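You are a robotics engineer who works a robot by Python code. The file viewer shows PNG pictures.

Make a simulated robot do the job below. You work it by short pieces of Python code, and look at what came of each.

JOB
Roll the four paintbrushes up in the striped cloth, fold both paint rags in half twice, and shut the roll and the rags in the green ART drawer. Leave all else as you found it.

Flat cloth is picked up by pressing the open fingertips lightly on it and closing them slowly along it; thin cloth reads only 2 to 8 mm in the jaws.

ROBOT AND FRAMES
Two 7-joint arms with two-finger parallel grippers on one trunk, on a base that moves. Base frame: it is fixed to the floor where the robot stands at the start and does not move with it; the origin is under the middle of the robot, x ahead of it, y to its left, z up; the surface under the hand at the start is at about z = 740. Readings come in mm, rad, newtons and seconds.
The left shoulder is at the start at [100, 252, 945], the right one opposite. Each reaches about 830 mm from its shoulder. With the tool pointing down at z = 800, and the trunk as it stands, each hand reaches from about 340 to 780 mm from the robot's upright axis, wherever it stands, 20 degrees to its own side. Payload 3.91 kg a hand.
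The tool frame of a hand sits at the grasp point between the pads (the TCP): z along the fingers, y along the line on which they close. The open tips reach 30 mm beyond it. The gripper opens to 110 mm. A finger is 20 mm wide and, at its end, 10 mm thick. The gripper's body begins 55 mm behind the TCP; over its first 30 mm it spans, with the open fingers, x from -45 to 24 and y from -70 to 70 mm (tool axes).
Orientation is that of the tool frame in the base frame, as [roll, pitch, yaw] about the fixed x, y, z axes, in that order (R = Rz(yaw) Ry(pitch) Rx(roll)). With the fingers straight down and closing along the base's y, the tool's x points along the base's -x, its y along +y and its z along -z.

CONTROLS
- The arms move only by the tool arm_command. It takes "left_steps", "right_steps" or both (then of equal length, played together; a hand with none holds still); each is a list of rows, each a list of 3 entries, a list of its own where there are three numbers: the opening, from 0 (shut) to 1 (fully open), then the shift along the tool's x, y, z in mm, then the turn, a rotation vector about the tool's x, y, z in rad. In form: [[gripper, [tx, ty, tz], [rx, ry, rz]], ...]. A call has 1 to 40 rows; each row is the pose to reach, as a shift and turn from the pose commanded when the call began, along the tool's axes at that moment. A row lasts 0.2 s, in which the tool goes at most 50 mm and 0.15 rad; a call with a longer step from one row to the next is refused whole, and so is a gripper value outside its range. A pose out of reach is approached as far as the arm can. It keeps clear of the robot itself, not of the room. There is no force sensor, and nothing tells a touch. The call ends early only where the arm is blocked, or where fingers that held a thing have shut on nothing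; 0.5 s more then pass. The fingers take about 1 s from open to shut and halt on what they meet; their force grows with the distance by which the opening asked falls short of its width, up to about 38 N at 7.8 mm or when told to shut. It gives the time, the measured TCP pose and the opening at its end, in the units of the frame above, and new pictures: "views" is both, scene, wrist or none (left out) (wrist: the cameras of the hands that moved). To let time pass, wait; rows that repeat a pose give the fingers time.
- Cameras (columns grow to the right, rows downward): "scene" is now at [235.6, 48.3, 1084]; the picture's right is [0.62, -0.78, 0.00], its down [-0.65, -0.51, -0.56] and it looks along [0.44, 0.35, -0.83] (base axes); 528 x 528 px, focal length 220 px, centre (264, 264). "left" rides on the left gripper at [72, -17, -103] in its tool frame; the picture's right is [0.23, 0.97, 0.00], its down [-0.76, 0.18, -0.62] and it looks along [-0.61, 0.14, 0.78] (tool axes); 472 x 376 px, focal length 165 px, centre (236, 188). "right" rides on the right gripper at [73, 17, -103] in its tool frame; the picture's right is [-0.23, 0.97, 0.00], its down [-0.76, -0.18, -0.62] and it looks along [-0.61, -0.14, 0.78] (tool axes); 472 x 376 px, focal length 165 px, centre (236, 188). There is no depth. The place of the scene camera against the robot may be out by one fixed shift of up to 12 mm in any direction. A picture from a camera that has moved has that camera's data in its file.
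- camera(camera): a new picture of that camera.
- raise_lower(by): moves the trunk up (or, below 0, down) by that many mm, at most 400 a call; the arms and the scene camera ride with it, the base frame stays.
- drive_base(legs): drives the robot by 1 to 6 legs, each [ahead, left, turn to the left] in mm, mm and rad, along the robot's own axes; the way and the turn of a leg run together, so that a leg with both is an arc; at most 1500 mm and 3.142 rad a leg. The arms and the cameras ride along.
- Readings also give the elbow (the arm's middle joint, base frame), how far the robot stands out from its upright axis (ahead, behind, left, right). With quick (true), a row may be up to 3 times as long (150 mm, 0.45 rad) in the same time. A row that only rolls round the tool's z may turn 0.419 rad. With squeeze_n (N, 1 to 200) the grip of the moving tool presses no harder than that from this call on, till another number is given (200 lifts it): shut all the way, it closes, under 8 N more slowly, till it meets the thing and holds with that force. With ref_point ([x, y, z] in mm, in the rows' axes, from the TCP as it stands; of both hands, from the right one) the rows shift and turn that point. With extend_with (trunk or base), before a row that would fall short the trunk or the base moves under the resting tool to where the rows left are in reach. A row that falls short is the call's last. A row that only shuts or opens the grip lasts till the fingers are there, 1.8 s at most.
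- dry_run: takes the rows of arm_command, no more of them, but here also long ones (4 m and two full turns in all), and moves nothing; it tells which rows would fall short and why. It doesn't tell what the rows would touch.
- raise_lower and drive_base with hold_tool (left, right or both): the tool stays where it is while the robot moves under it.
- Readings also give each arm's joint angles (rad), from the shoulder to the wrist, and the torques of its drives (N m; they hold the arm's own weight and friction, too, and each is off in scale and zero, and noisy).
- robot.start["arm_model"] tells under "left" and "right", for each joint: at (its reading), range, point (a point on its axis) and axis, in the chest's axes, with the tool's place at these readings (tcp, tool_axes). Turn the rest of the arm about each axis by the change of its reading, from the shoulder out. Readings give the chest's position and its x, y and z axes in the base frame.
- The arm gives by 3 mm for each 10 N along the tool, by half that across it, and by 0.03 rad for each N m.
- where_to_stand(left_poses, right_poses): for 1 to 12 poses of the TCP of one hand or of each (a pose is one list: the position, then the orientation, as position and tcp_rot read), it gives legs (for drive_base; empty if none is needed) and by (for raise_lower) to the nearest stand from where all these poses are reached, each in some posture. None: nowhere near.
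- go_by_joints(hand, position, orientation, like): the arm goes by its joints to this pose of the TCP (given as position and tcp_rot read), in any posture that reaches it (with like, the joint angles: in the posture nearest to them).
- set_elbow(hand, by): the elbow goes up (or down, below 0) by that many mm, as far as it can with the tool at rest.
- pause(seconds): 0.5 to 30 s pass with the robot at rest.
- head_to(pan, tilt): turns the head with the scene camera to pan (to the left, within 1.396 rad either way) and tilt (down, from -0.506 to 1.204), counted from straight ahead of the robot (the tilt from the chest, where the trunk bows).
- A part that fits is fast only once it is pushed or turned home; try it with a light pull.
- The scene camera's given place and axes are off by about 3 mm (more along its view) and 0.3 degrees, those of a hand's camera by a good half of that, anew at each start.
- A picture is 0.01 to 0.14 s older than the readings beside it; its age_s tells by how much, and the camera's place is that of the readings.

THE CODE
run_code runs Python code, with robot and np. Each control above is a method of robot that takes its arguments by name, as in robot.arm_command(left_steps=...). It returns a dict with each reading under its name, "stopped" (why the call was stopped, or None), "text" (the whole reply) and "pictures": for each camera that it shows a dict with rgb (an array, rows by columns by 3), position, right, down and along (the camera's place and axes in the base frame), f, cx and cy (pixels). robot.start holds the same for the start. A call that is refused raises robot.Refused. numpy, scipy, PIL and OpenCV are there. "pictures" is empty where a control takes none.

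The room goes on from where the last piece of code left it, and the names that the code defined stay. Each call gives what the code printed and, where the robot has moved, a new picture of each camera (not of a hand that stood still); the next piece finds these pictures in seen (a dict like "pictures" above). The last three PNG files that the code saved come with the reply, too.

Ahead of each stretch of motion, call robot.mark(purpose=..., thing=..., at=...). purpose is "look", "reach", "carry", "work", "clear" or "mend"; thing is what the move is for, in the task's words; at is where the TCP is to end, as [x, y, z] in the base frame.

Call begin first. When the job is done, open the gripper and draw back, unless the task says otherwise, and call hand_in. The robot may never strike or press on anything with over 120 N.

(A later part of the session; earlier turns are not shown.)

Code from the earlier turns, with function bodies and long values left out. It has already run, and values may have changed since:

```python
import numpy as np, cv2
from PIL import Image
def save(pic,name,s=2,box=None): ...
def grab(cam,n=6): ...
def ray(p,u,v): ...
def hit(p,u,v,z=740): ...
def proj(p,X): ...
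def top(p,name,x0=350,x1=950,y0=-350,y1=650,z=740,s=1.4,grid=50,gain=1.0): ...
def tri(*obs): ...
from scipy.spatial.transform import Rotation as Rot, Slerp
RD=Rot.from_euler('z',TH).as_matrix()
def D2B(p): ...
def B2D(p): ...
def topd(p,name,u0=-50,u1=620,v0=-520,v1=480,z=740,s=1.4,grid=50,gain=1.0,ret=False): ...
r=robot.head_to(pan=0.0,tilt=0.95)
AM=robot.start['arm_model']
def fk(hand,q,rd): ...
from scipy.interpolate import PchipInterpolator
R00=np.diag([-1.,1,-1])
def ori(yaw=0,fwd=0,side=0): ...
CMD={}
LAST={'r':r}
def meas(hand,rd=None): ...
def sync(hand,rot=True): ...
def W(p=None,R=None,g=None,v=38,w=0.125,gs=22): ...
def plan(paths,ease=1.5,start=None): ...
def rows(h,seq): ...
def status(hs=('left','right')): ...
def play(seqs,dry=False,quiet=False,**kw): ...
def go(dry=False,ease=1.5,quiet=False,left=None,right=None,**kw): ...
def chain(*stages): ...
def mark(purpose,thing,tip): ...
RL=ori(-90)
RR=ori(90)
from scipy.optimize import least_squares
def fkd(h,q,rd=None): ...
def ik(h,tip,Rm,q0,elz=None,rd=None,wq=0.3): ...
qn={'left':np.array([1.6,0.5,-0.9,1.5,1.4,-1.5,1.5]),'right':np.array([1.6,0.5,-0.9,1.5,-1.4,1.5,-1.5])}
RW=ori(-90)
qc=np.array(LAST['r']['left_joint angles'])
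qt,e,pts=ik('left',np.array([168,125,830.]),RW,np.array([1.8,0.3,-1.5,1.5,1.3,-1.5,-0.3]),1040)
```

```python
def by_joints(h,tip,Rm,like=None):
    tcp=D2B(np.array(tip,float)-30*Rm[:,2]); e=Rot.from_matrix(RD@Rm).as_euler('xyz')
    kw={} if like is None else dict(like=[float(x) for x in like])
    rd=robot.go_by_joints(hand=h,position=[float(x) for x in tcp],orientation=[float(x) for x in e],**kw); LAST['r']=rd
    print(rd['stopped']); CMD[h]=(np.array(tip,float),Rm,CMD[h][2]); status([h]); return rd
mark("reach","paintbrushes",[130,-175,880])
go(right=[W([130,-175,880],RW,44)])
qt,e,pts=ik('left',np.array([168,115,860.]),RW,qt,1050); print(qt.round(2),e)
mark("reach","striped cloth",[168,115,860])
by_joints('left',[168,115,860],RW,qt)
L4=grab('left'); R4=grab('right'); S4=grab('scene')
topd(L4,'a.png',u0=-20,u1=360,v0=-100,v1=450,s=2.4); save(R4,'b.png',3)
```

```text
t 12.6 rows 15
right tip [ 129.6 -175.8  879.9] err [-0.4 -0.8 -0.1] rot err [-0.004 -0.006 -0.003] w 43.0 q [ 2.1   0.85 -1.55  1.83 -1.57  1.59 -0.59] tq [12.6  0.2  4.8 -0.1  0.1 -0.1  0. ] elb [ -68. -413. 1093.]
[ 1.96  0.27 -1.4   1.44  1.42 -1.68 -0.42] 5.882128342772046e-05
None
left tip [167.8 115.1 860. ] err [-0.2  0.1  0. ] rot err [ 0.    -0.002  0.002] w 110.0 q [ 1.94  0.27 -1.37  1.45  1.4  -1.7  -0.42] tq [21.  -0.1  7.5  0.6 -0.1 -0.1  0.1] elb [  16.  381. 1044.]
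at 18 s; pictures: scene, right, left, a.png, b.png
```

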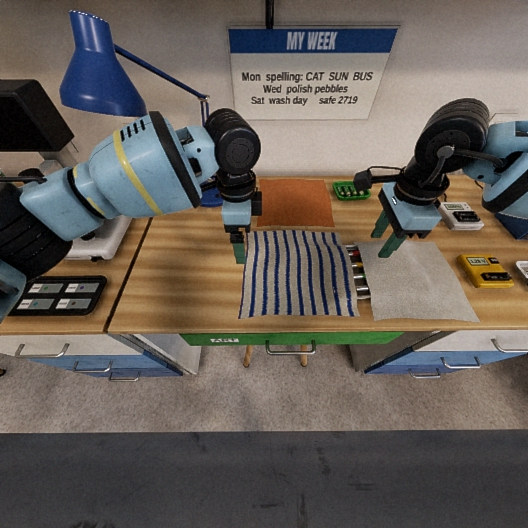

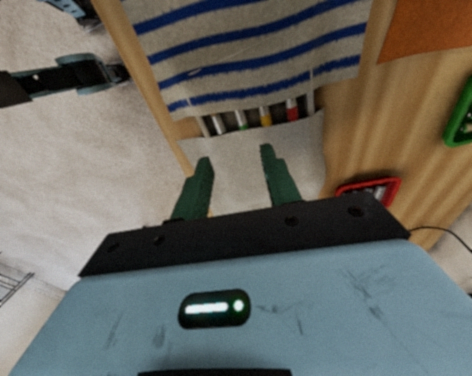

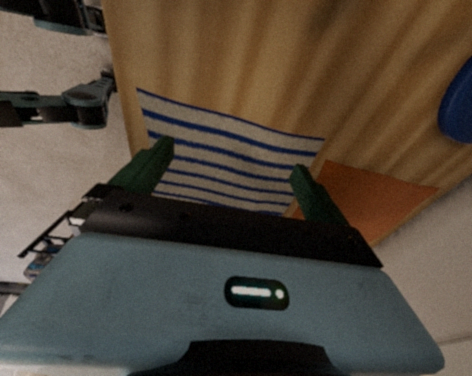

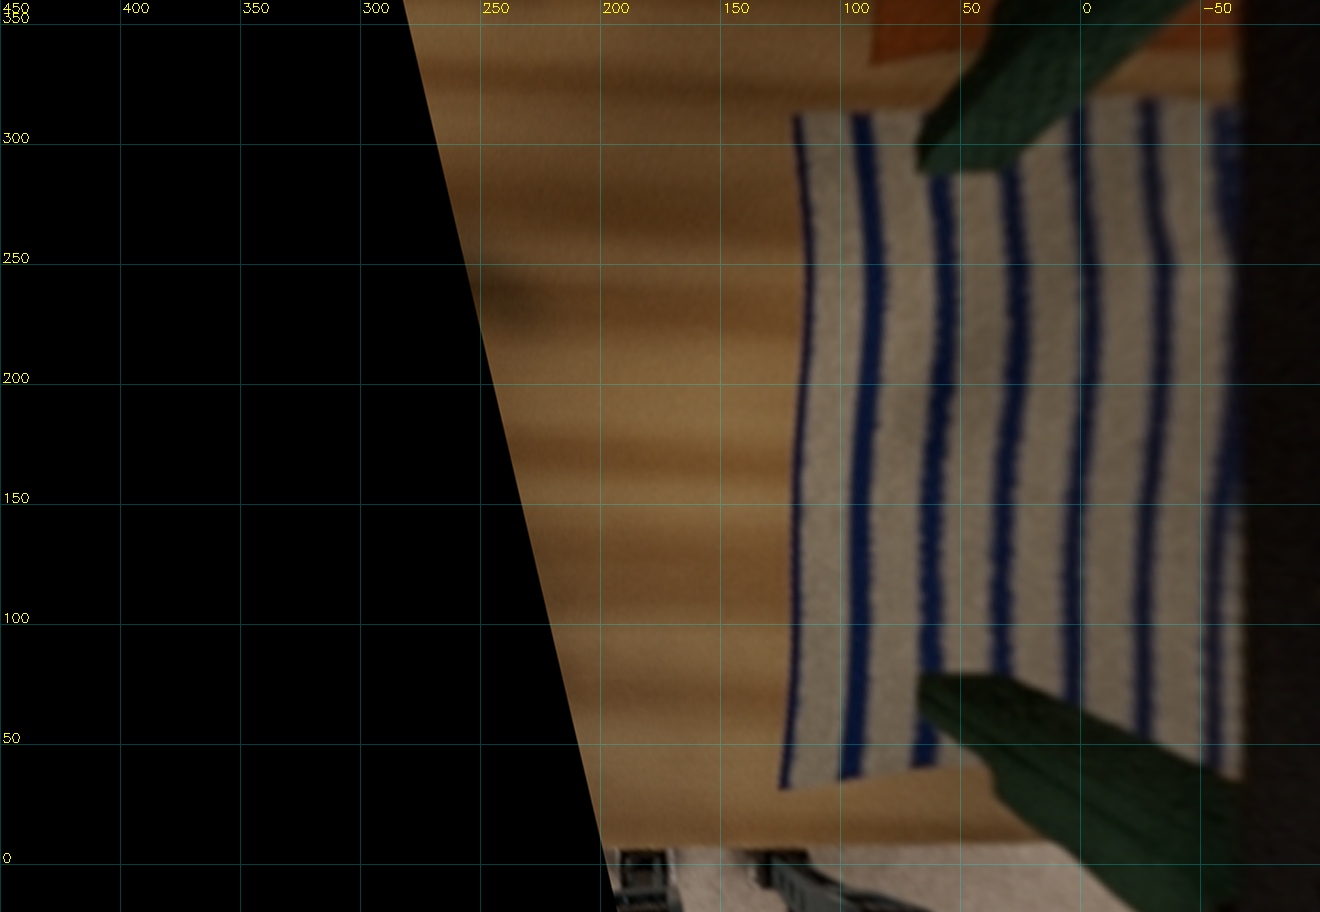

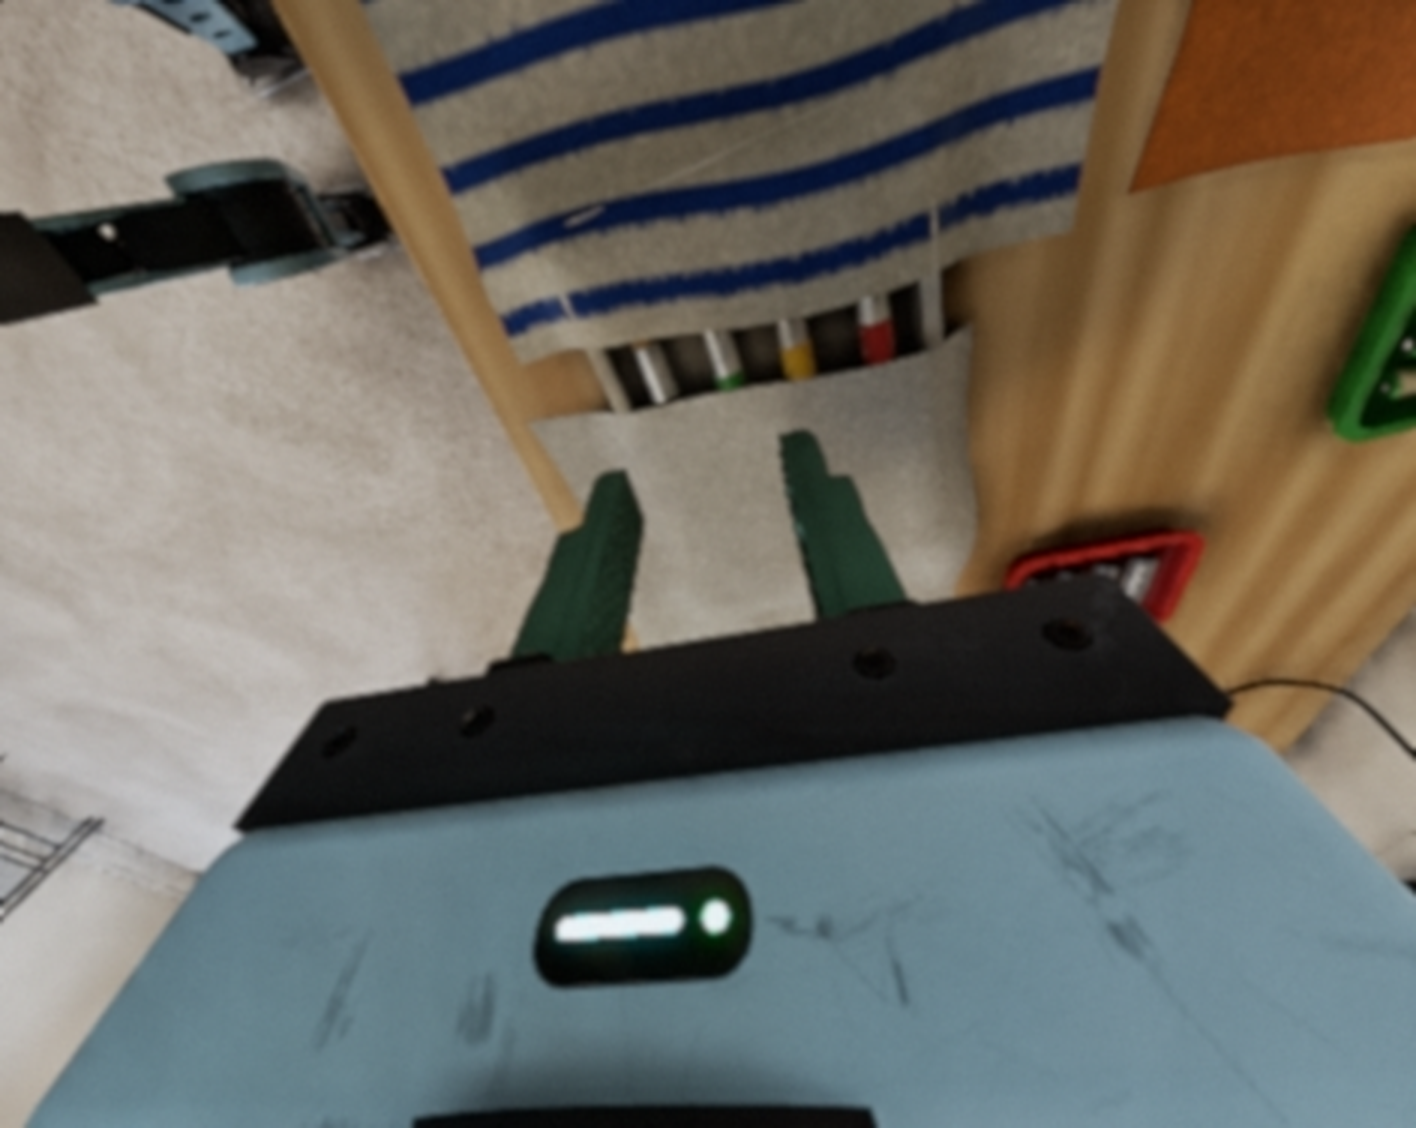

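```python
mark("reach","striped cloth",[172,100,741])
go(left=[W([172,100,765],v=35),W([172,100,741],v=8)])
```

```text
t 19.2 rows 8
left tip [172.2 100.1 742.6] err [0.2 0.1 1.6] rot err [ 0.    -0.006  0.002] w 110.0 q [ 1.78  0.21 -1.48  1.31  1.25 -1.51 -0.47] tq [18.  -1.3  6.2  0.7 -0.  -0.1  0. ] elb [  6. 359. 989.]
at 19 s; pictures: scene, left
```

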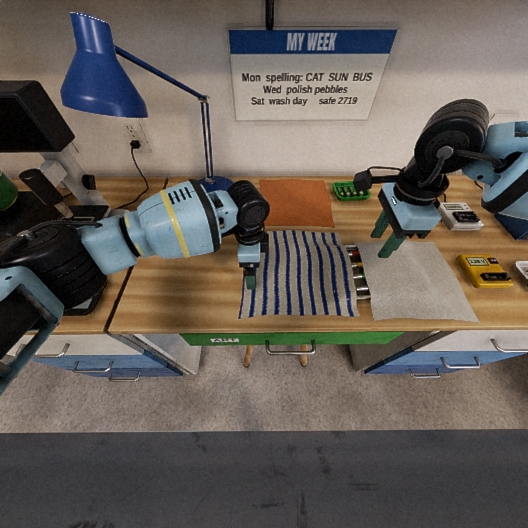

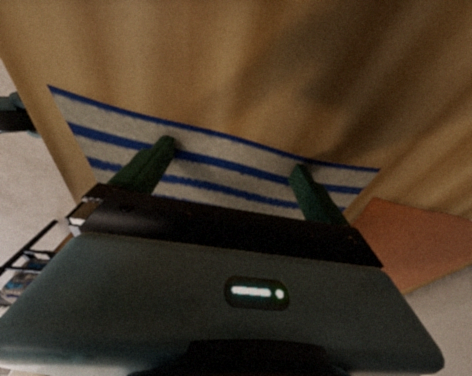

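```python
mark("carry","striped cloth",[172,205,741])
go(left=[W([172,135,741],v=12)])
L5=grab('left'); R5=grab('right'); S5=grab('scene')
topd(S5,'a.png',u0=-20,u1=400,v0=-460,v1=300,s=1.8); save(R5,'b.png',3,(80,0,400,200)); save(L5,'c.png',3,(20,40,420,240))
```

```text
t 20.7 rows 5
left tip [172.6 134.1 742.6] err [ 0.6 -0.9  1.6] rot err [-0.002 -0.006  0.002] w 110.0 q [ 1.77  0.3  -1.46  1.38  1.26 -1.52 -0.5 ] tq [17.7  0.5  6.3  1.  -0.2 -0.4  0. ] elb [  0. 390. 988.]
at 21 s; pictures: scene, left, a.png, b.png, c.png
```

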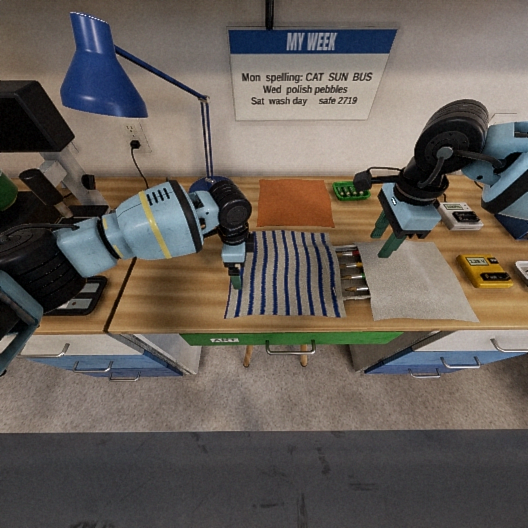

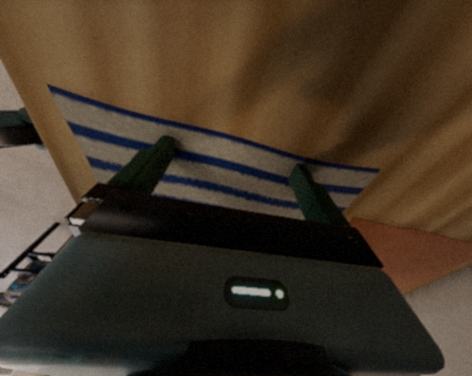

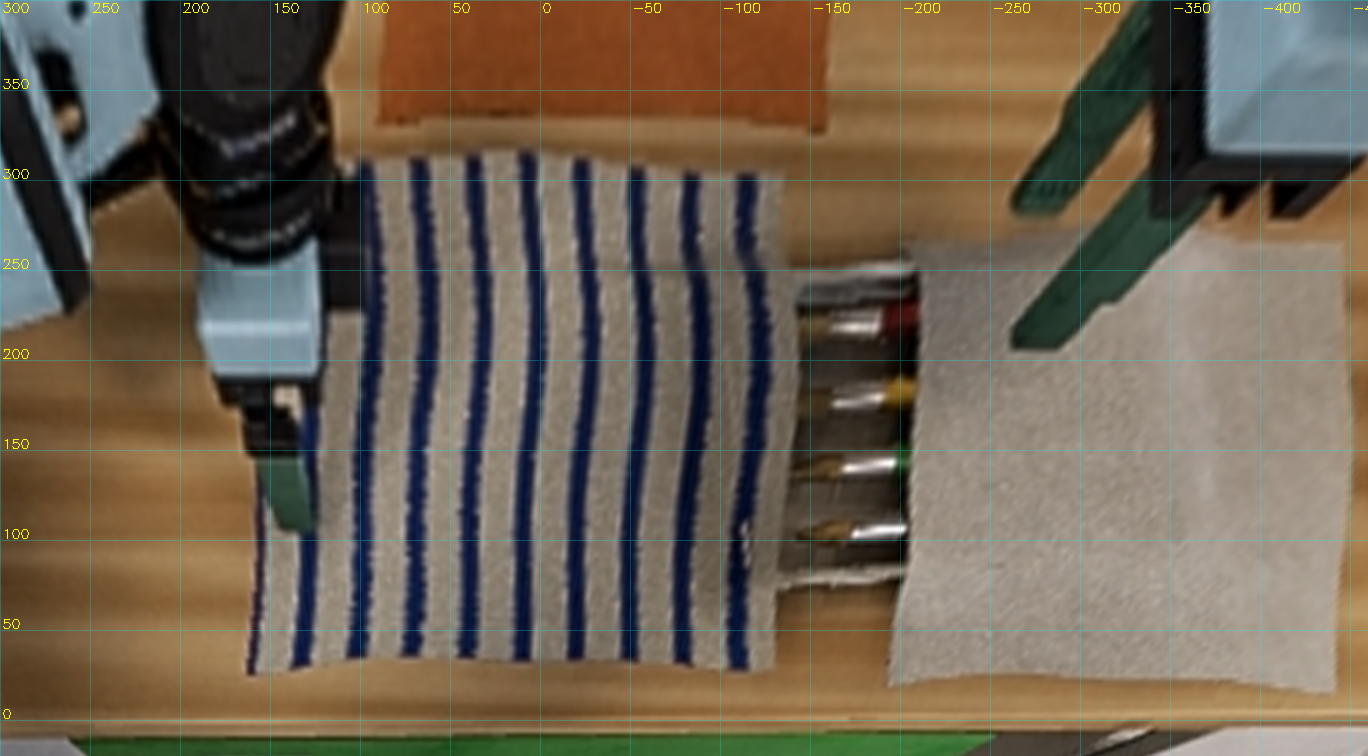

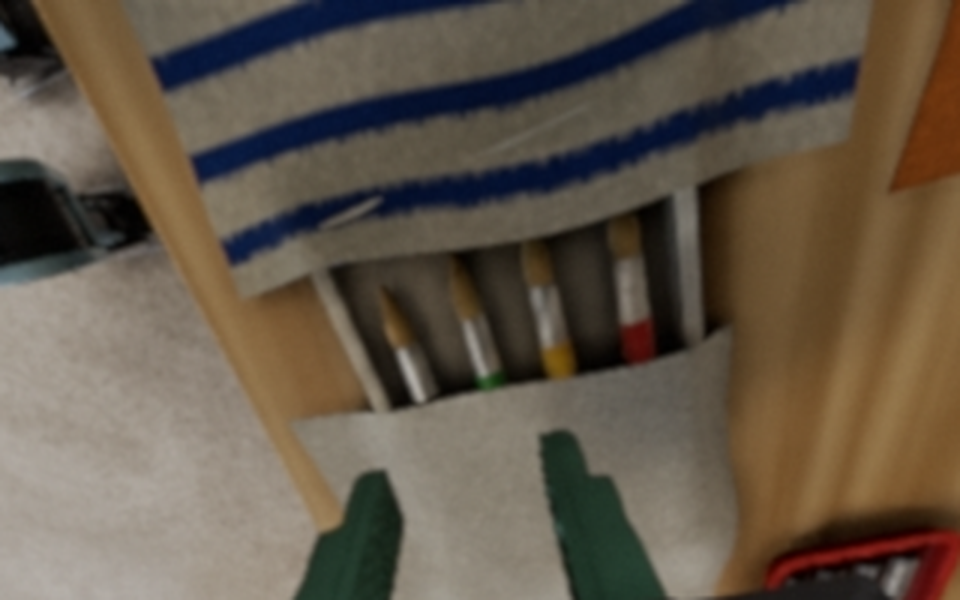

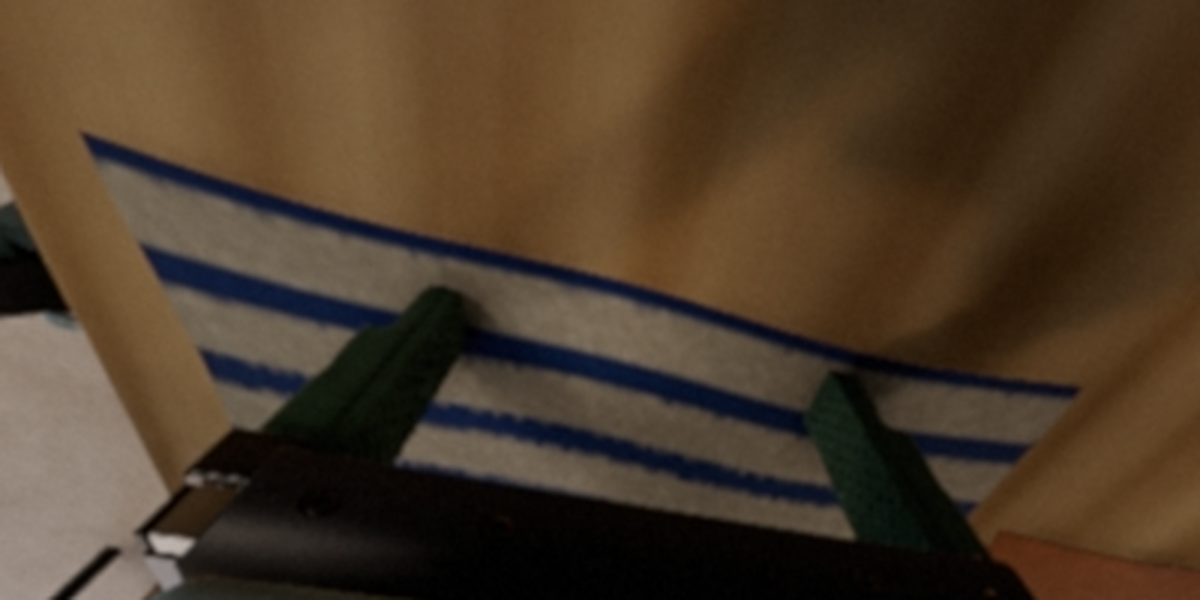

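```python
mark("carry","striped cloth",[172,208,741])
go(left=[W([172,208,741],v=20)])
mark("clear","striped cloth",[120,250,830])
go(left=[W([170,210,765],v=20),W([120,250,830],g=50)])
L6=grab('left'); R6=grab('right'); S6=grab('scene')
topd(S6,'a.png',u0=-20,u1=400,v0=-460,v1=300,s=1.8); save(R6,'b.png',3.5,(60,0,400,200)); topd(R6,'c.png',u0=20,u1=300,v0=-260,v1=-20,z=748,s=4,grid=20)
```

```text
t 22.1 rows 6
left tip [172.5 207.5 742.9] err [ 0.5 -0.5  1.9] rot err [ 0.    -0.006  0.002] w 110.0 q [ 1.75  0.48 -1.44  1.49  1.26 -1.51 -0.57] tq [16.9  1.1  6.6  0.7 -0.1 -0.3  0.1] elb [-19. 449. 989.]
t 23.9 rows 6
left tip [119.8 250.8 830. ] err [-0.2  0.8  0. ] rot err [ 0.    -0.004  0.002] w 50.1 q [ 1.85  0.7  -1.37  1.84  1.39 -1.66 -0.46] tq [18.1  0.2  7.7  0.4  0.1 -0.2  0. ] elb [ -43.  513. 1028.]
at 24 s; pictures: scene, left, a.png, b.png, c.png
```

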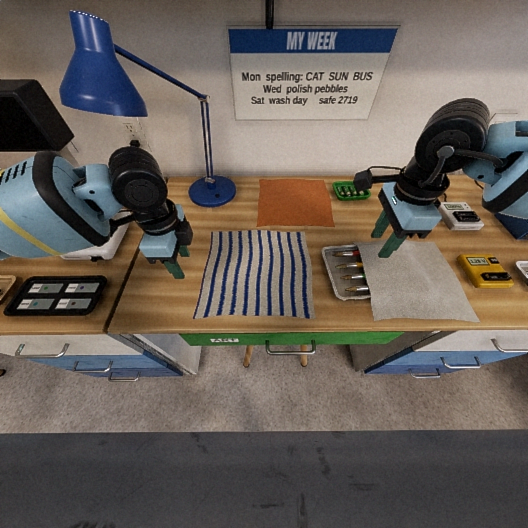

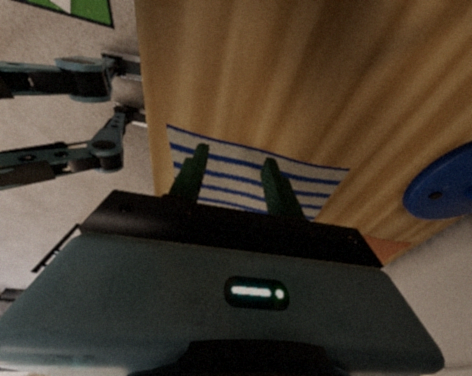

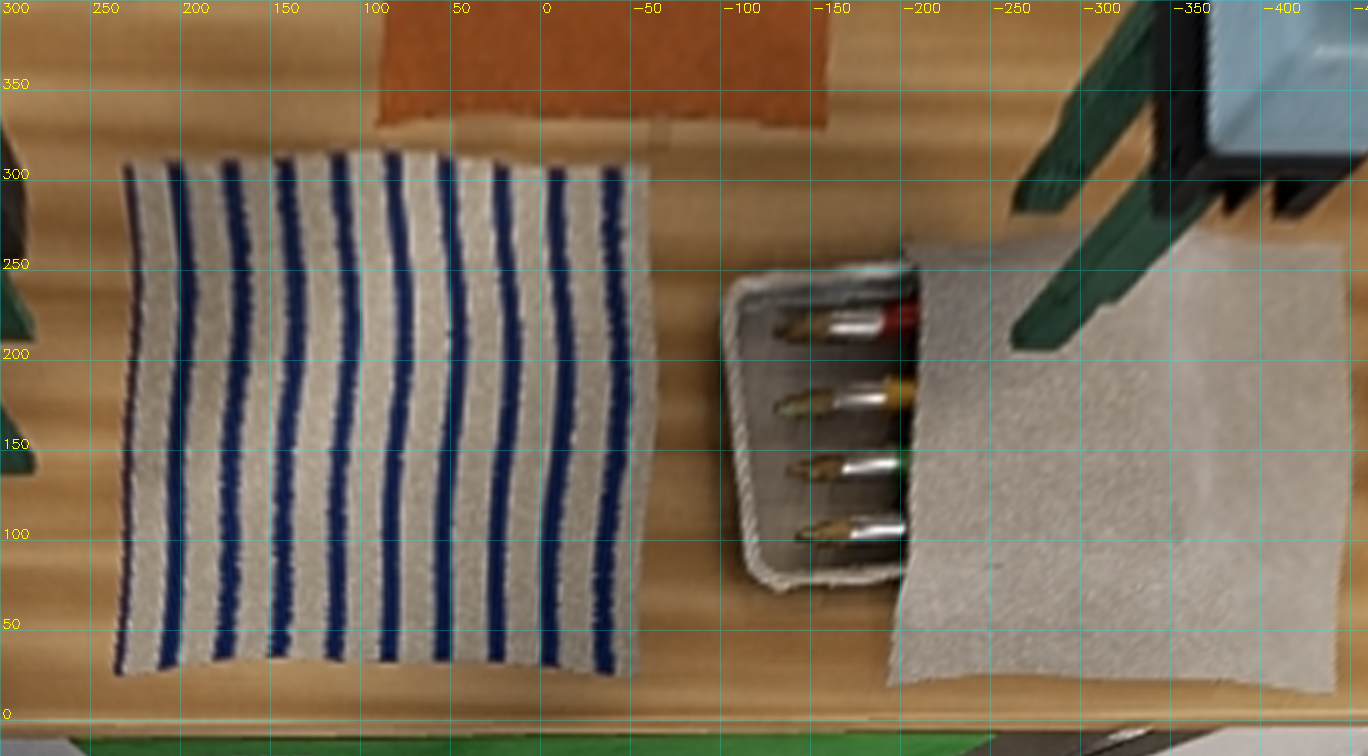

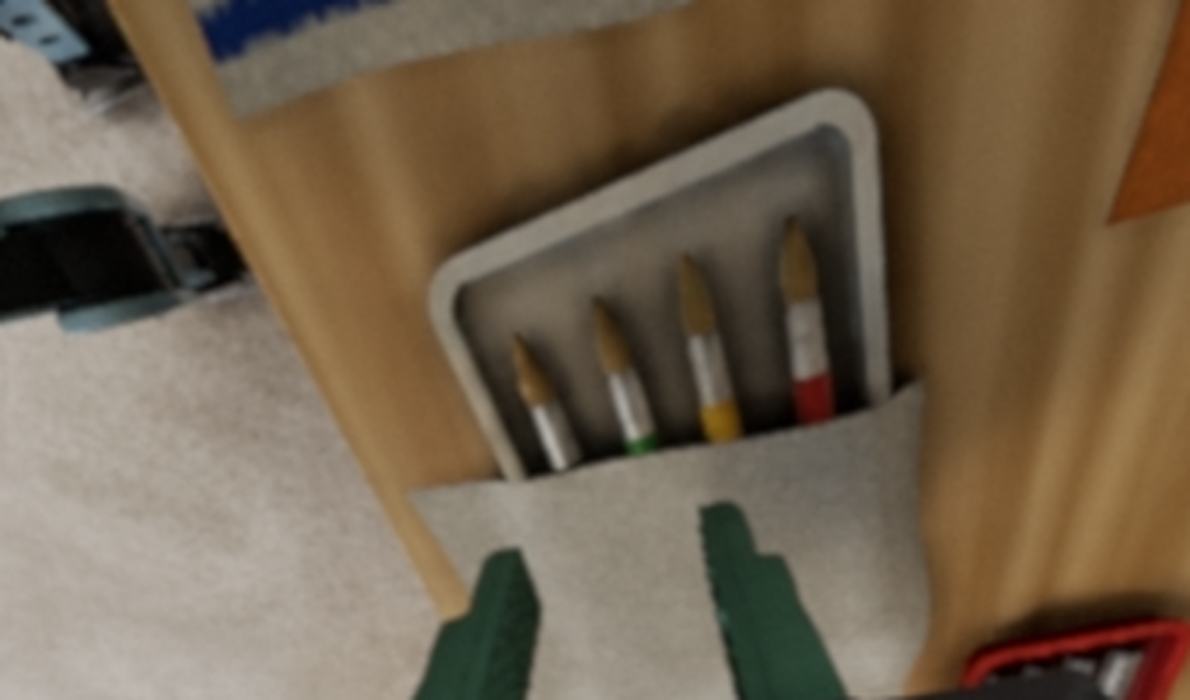

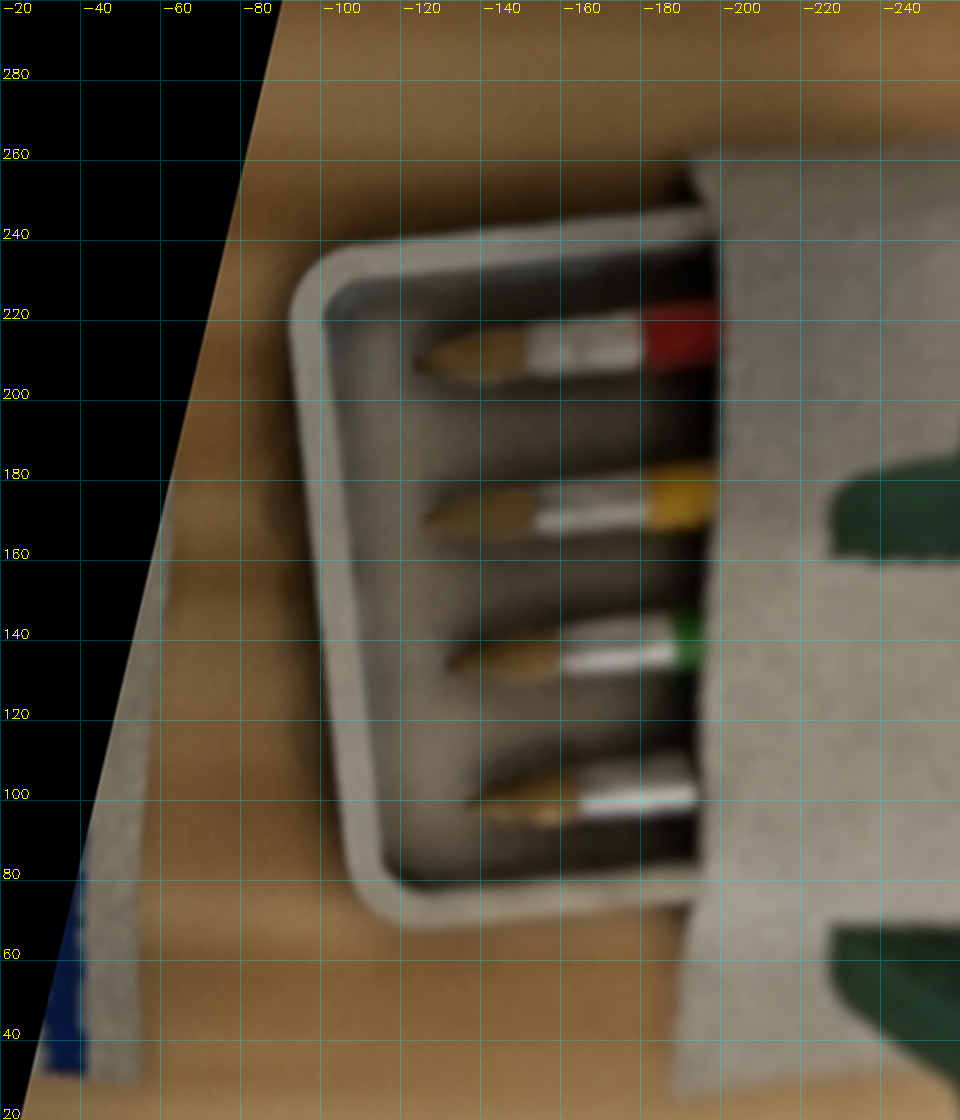

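```python
RB=ori(-85.5)
mark("reach","green paintbrush",[137,-174,778])
go(right=[W([137,-174,778],RB,32)],left=[W([70,340,820])])
R7=grab('right'); S7=grab('scene')
save(R7,'a.png',3.5,(60,0,420,230)); topd(R7,'b.png',u0=50,u1=270,v0=-230,v1=-70,z=751,s=5,grid=10)
def pix(p,X): return proj(p,D2B(X))
def hitd(p,u,v,z): return B2D(hit(p,u,v,z)).round(1)
def trid(*obs):
    X,res=tri(*obs); return B2D(X).round(1),res
```

```text
t 25.3 rows 5
left tip [ 69.7 340.2 820.5] err [-0.3  0.2  0.5] rot err [ 0.    -0.004  0.002] w 50.1 q [ 1.8   1.02 -1.37  2.06  1.4  -1.6  -0.54] tq [14.3  1.6  7.7  0.   0.  -0.2  0. ] elb [-116.  587. 1037.]
right tip [ 136.9 -174.1  777.3] err [-0.1 -0.1 -0.7] rot err [-0.004 -0.004 -0.002] w 33.0 q [ 1.96  0.81 -1.65  1.75 -1.71  1.41 -0.69] tq [12.2  0.9  5.3  0.8  0.1  0.   0.1] elb [ -62. -403. 1051.]
at 25 s; pictures: scene, right, left, a.png, b.png
```

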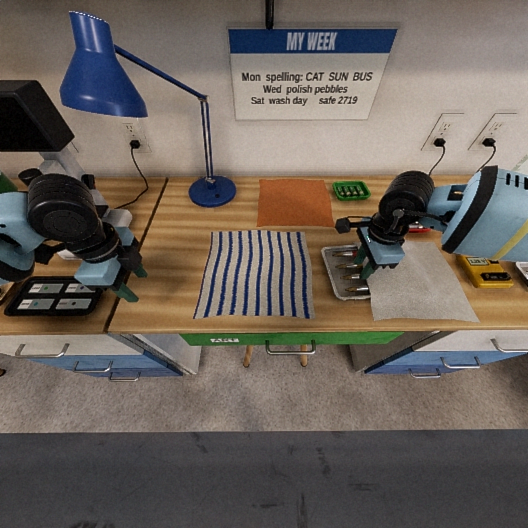

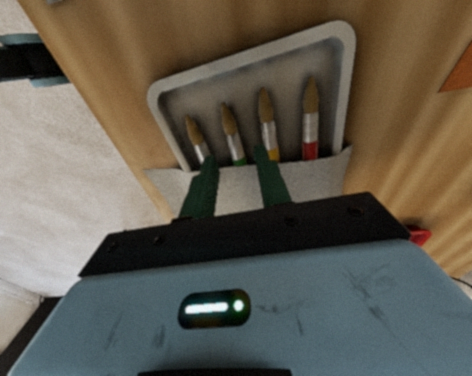

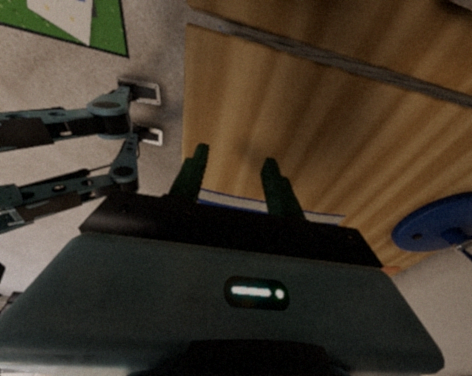

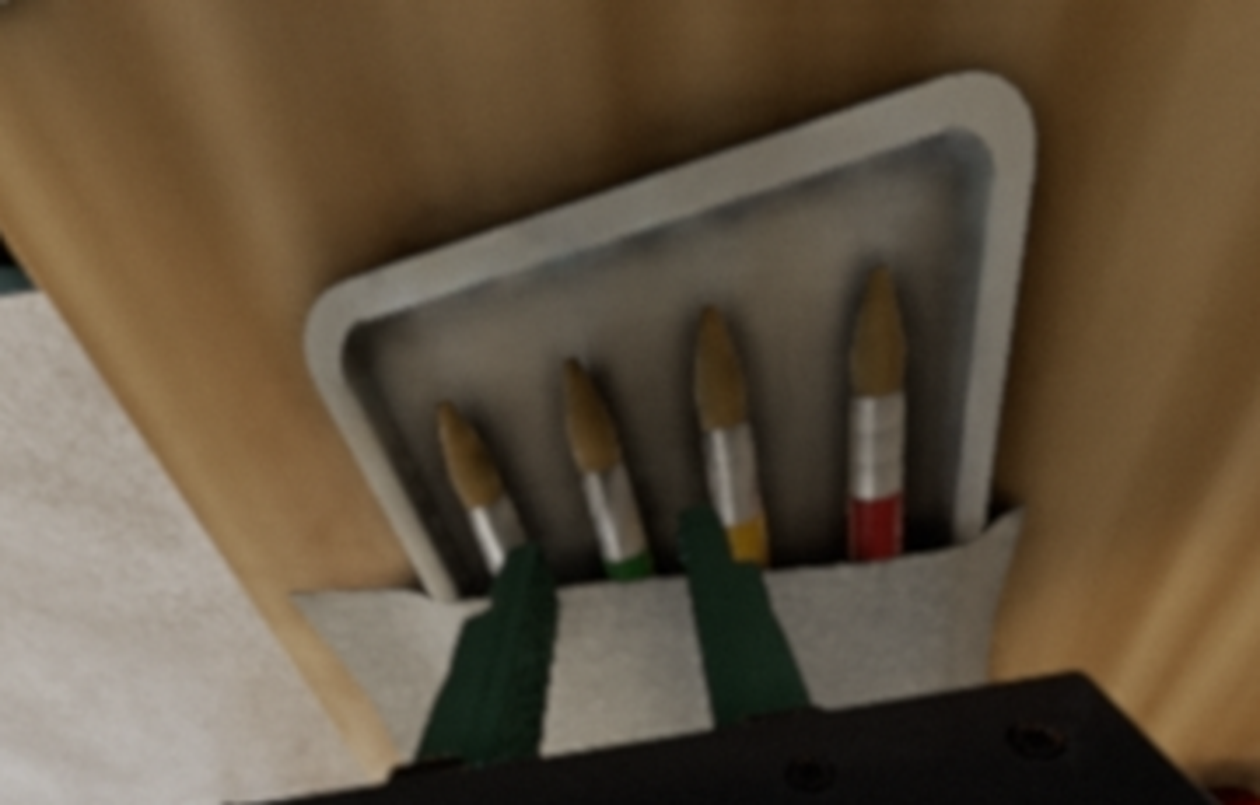

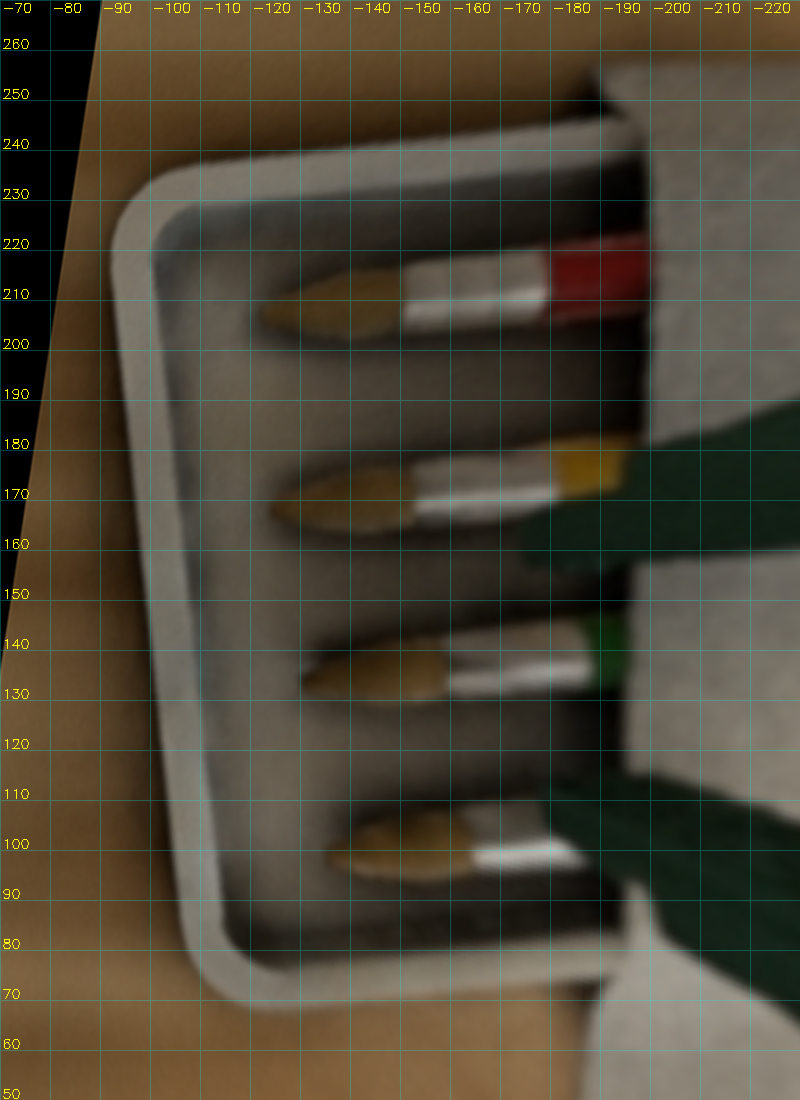

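```python
def zscan(pa,pb,box,zs=np.arange(730,772,2),shift=3):
    out=[]
    for z in zs:
        a=topd(pa,None,*box,z=z,s=2,ret=True).astype(np.float32).mean(2); b=topd(pb,None,*box,z=z,s=2,ret=True).astype(np.float32).mean(2)
        a=cv2.GaussianBlur(a,(0,0),1.5)-cv2.GaussianBlur(a,(0,0),8); b=cv2.GaussianBlur(b,(0,0),1.5)-cv2.GaussianBlur(b,(0,0),8)
        k=2*shift; m=cv2.matchTemplate(a,b[k:b.shape[0]-k,k:b.shape[1]-k],cv2.TM_CCOEFF_NORMED); i=np.unravel_index(m.argmax(),m.shape)
        out.append((round(float(m.max()),3),int(z),(i[0]-k)/2,(i[1]-k)/2))
    return sorted(out)[::-1][:3]
print('brush',zscan(R6,R7,(90,224,-172,-122)))
print('rim',zscan(R6,R7,(60,250,-120,-85)))
f6=lambda x,y:(R6,60+x/3.5,y/3.5); f7=lambda x,y:(R7,60+x/3.5,y/3.5)
for nm,a,b in [('tip1',(517,333),(445,402)),('tip2',(597,296),(572,357)),('tip3',(685,254),(709,306)),('tip4',(793,214),(881,263)),('ragcorner near',(410,491),(292,593)),('rag far',(922,379),(1024,507)),('junc4',(802,301),(878,394)),('junc1',(543,406),(492,505))]:
    print(nm,trid(f6(*a),f7(*b)))
def draw_fingers(p,h,name,s=4,box=(150,110,330,230)):
    tip,Rm=meas(h); w=LAST['r'][h+'_gripper_width']
    im=np.ascontiguousarray(cv2.resize(np.clip(p['rgb']*1.6,0,255).astype(np.uint8)[box[1]:box[3],box[0]:box[2]],None,fx=s,fy=s,interpolation=cv2.INTER_CUBIC))
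    for sg in (-1,1):
        for x in (-10,10):
            for y in (w/2,w/2+10):
                uv=(pix(p,tip+Rm@np.array([x,sg*y,0]))-box[:2])*s; cv2.circle(im,tuple(int(t) for t in uv),3,(255,0,0),-1)
        for z in (-20,-40):
            uv=(pix(p,tip+Rm@np.array([10,sg*w/2,z]))-box[:2])*s; cv2.circle(im,tuple(int(t) for t in uv),3,(255,255,0),-1)
    Image.fromarray(im).save(name)
draw_fingers(R7,'right','a.png',6); L7=grab('left'); draw_fingers(L7,'left','b.png',6)
```

```text
brush [(0.9, 752, np.float64(-0.5), np.float64(0.5)), (0.899, 750, np.float64(-0.5), np.float64(0.5)), (0.892, 754, np.float64(-0.5), np.float64(1.0))]
rim [(0.961, 752, np.float64(-1.0), np.float64(0.0)), (0.961, 750, np.float64(-1.0), np.float64(0.0)), (0.96, 748, np.float64(-0.5), np.float64(0.0))]
tip1 (array([ 100.3, -135.1,  753.3]), [0.5, 0.5])
tip2 (array([ 133.6, -131.5,  742.9]), [0.5, 0.5])
tip3 (array([ 171.7, -128. ,  723.1]), [0.2, 0.2])
tip4 (array([ 212.9, -123.7,  735.6]), [0.2, 0.2])
ragcorner near (array([  25.2, -188.6,  742.5]), [0.7, 0.7])
rag far (array([ 264.3, -194.7,  739.8]), [0.2, 0.2])
junc4 (array([ 212.8, -152. ,  744.8]), [0.2, 0.2])
junc1 (array([ 101.4, -166. ,  746. ]), [0.5, 0.5])
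at 25 s; pictures: a.png, b.png
```

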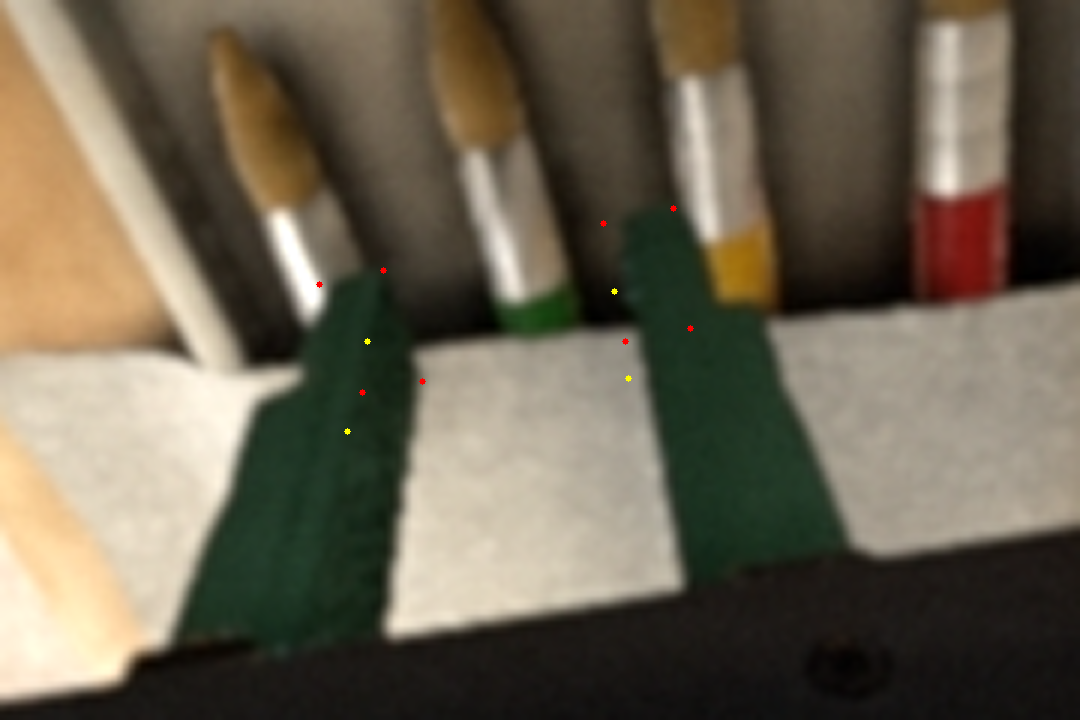

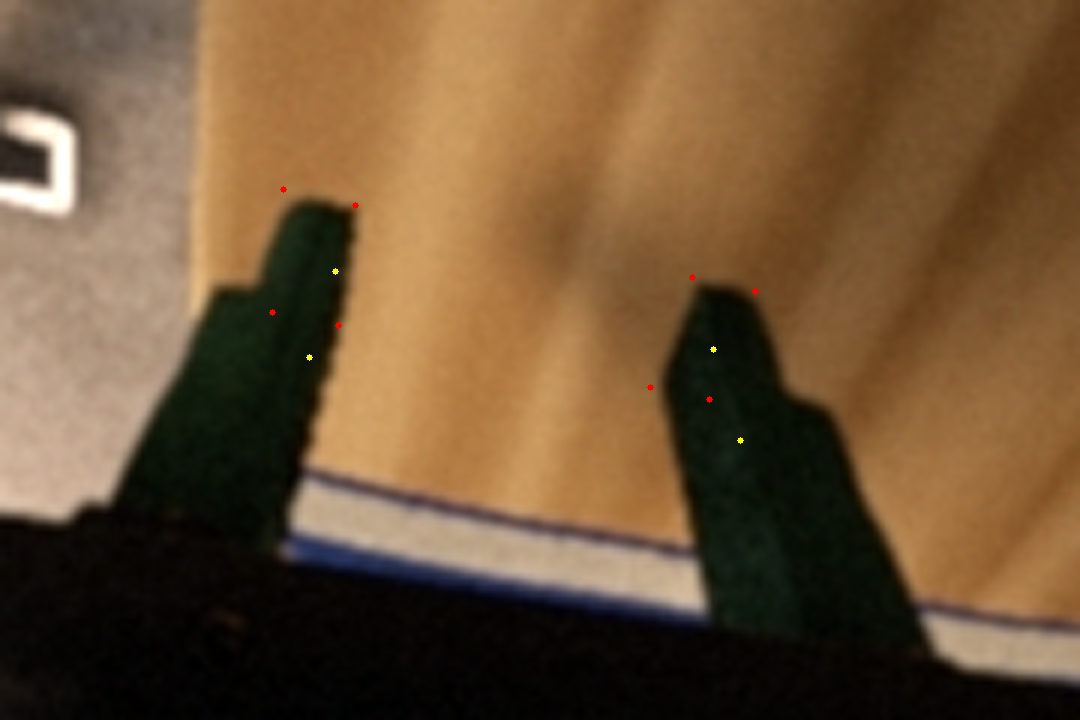

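```python
AX=np.array([-np.sin(np.radians(4.5)),np.cos(np.radians(4.5)),0])
g0=np.array([137.5,-175,745])
mark("reach","green paintbrush",g0)
go(right=[W(g0,v=14)])
def grip(squeeze=None,**gs):
    seqs={h:[(CMD[h][0],CMD[h][1],g)] for h,g in gs.items()}
    return play(seqs,**({} if squeeze is None else dict(squeeze_n=squeeze)))
grip(squeeze=25,right=0)
mark("carry","green paintbrush",[161,141,748])
go(right=[W(g0+AX*10+[0,0,14],v=12),W(g0+AX*60+[0,0,17],v=20)])
R8=grab('right'); S8=grab('scene')
save(R8,'a.png',3.5,(60,0,420,230)); topd(S8,'b.png',u0=-20,u1=400,v0=-500,v1=260,s=1.8)
```

```text
t 26.5 rows 4
right tip [ 137.9 -175.9  744.9] err [ 0.4 -0.9 -0.1] rot err [-0.004 -0.004 -0.002] w 33.0 q [ 1.9   0.79 -1.67  1.71 -1.76  1.35 -0.7 ] tq [12.2  0.5  5.2  1.   0.2 -0.   0. ] elb [ -62. -400. 1036.]
t 28.2 rows 1
right tip [ 137.9 -175.8  744.9] err [ 0.4 -0.8 -0.1] rot err [-0.004 -0.004 -0.002] w 13.0 q [ 1.9   0.79 -1.67  1.71 -1.76  1.35 -0.7 ] tq [12.2  1.8  5.1  1.2  0.2  0.1  0. ] elb [ -62. -400. 1036.]
t 29.9 rows 6
right tip [ 132.8 -115.4  762. ] err [ 0.  -0.2  0. ] rot err [-0.002 -0.004 -0.002] w 13.0 q [ 1.92  0.67 -1.64  1.73 -1.75  1.41 -0.57] tq [13.1  1.6  4.5  1.6  0.2 -0.   0. ] elb [ -37. -367. 1036.]
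at 30 s; pictures: scene, right, a.png, b.png
```

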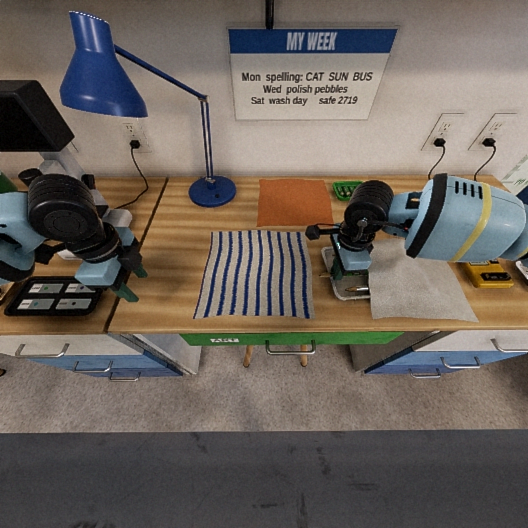

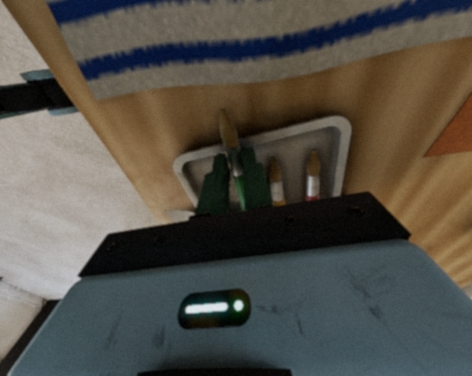

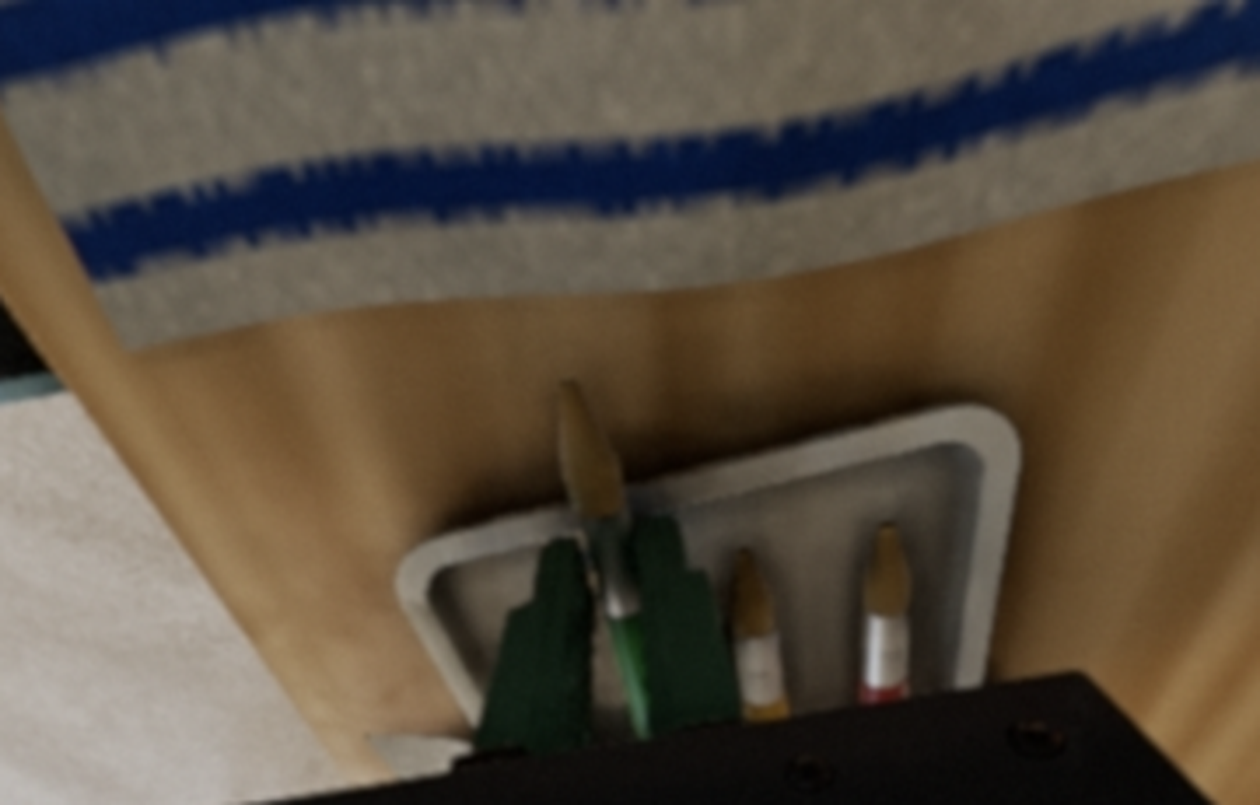

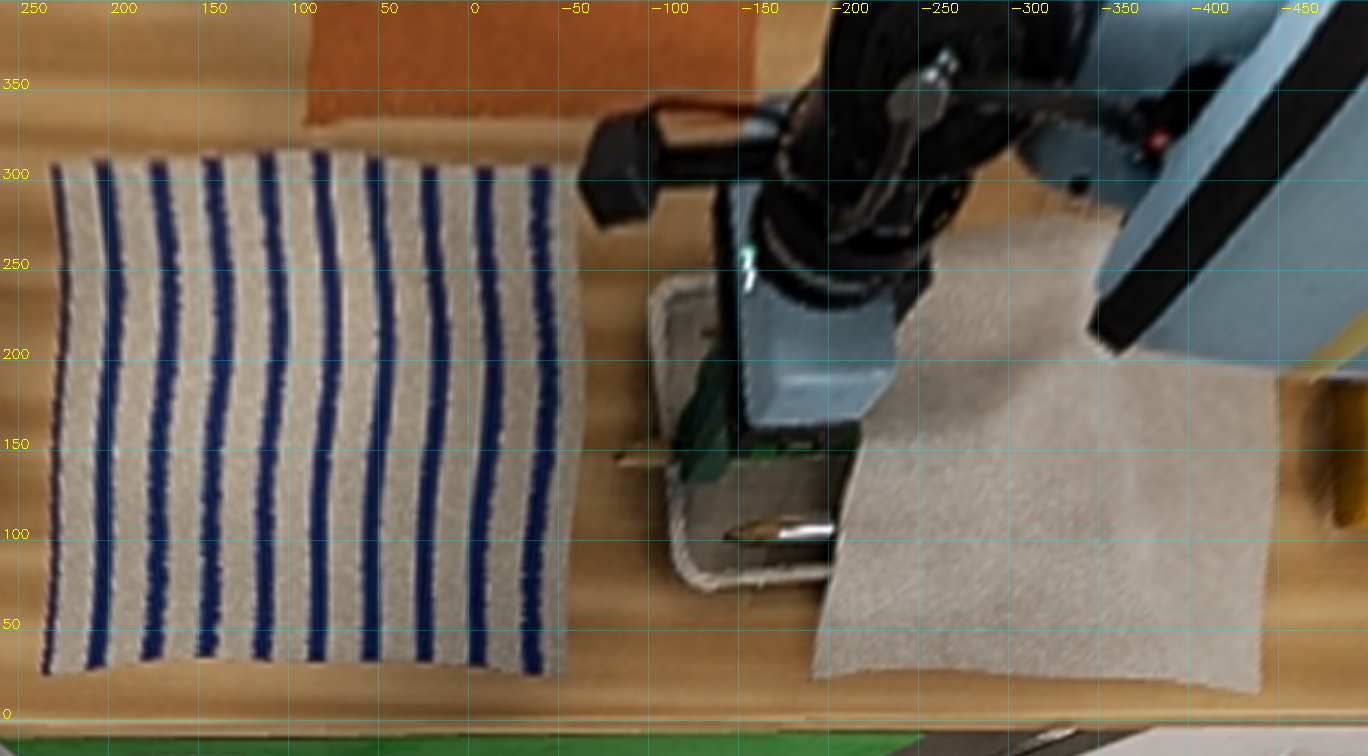

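```python
mark("carry","green paintbrush",[166,135,746])
go(right=[W(g0+AX*150+[0,0,21],v=30),W([160,110,768],RW),W([166,135,754],v=20)])
R9=grab('right'); S9=grab('scene')
save(R9,'a.png',3.5,(60,0,420,230)); topd(S9,'b.png',u0=-20,u1=400,v0=-500,v1=260,s=1.8,z=758)
```

```text
t 32.3 rows 10
right tip [165.9 134.9 753.3] err [-0.1 -0.1 -0.7] rot err [ 0.    -0.006  0.002] w 13.0 q [ 1.89 -0.08 -1.62  1.05 -1.74  1.44 -0.43] tq [14.2 -0.6  4.2  0.9 -0.  -0.   0.1] elb [  12. -129. 1020.]
at 32 s; pictures: scene, right, a.png, b.png
```

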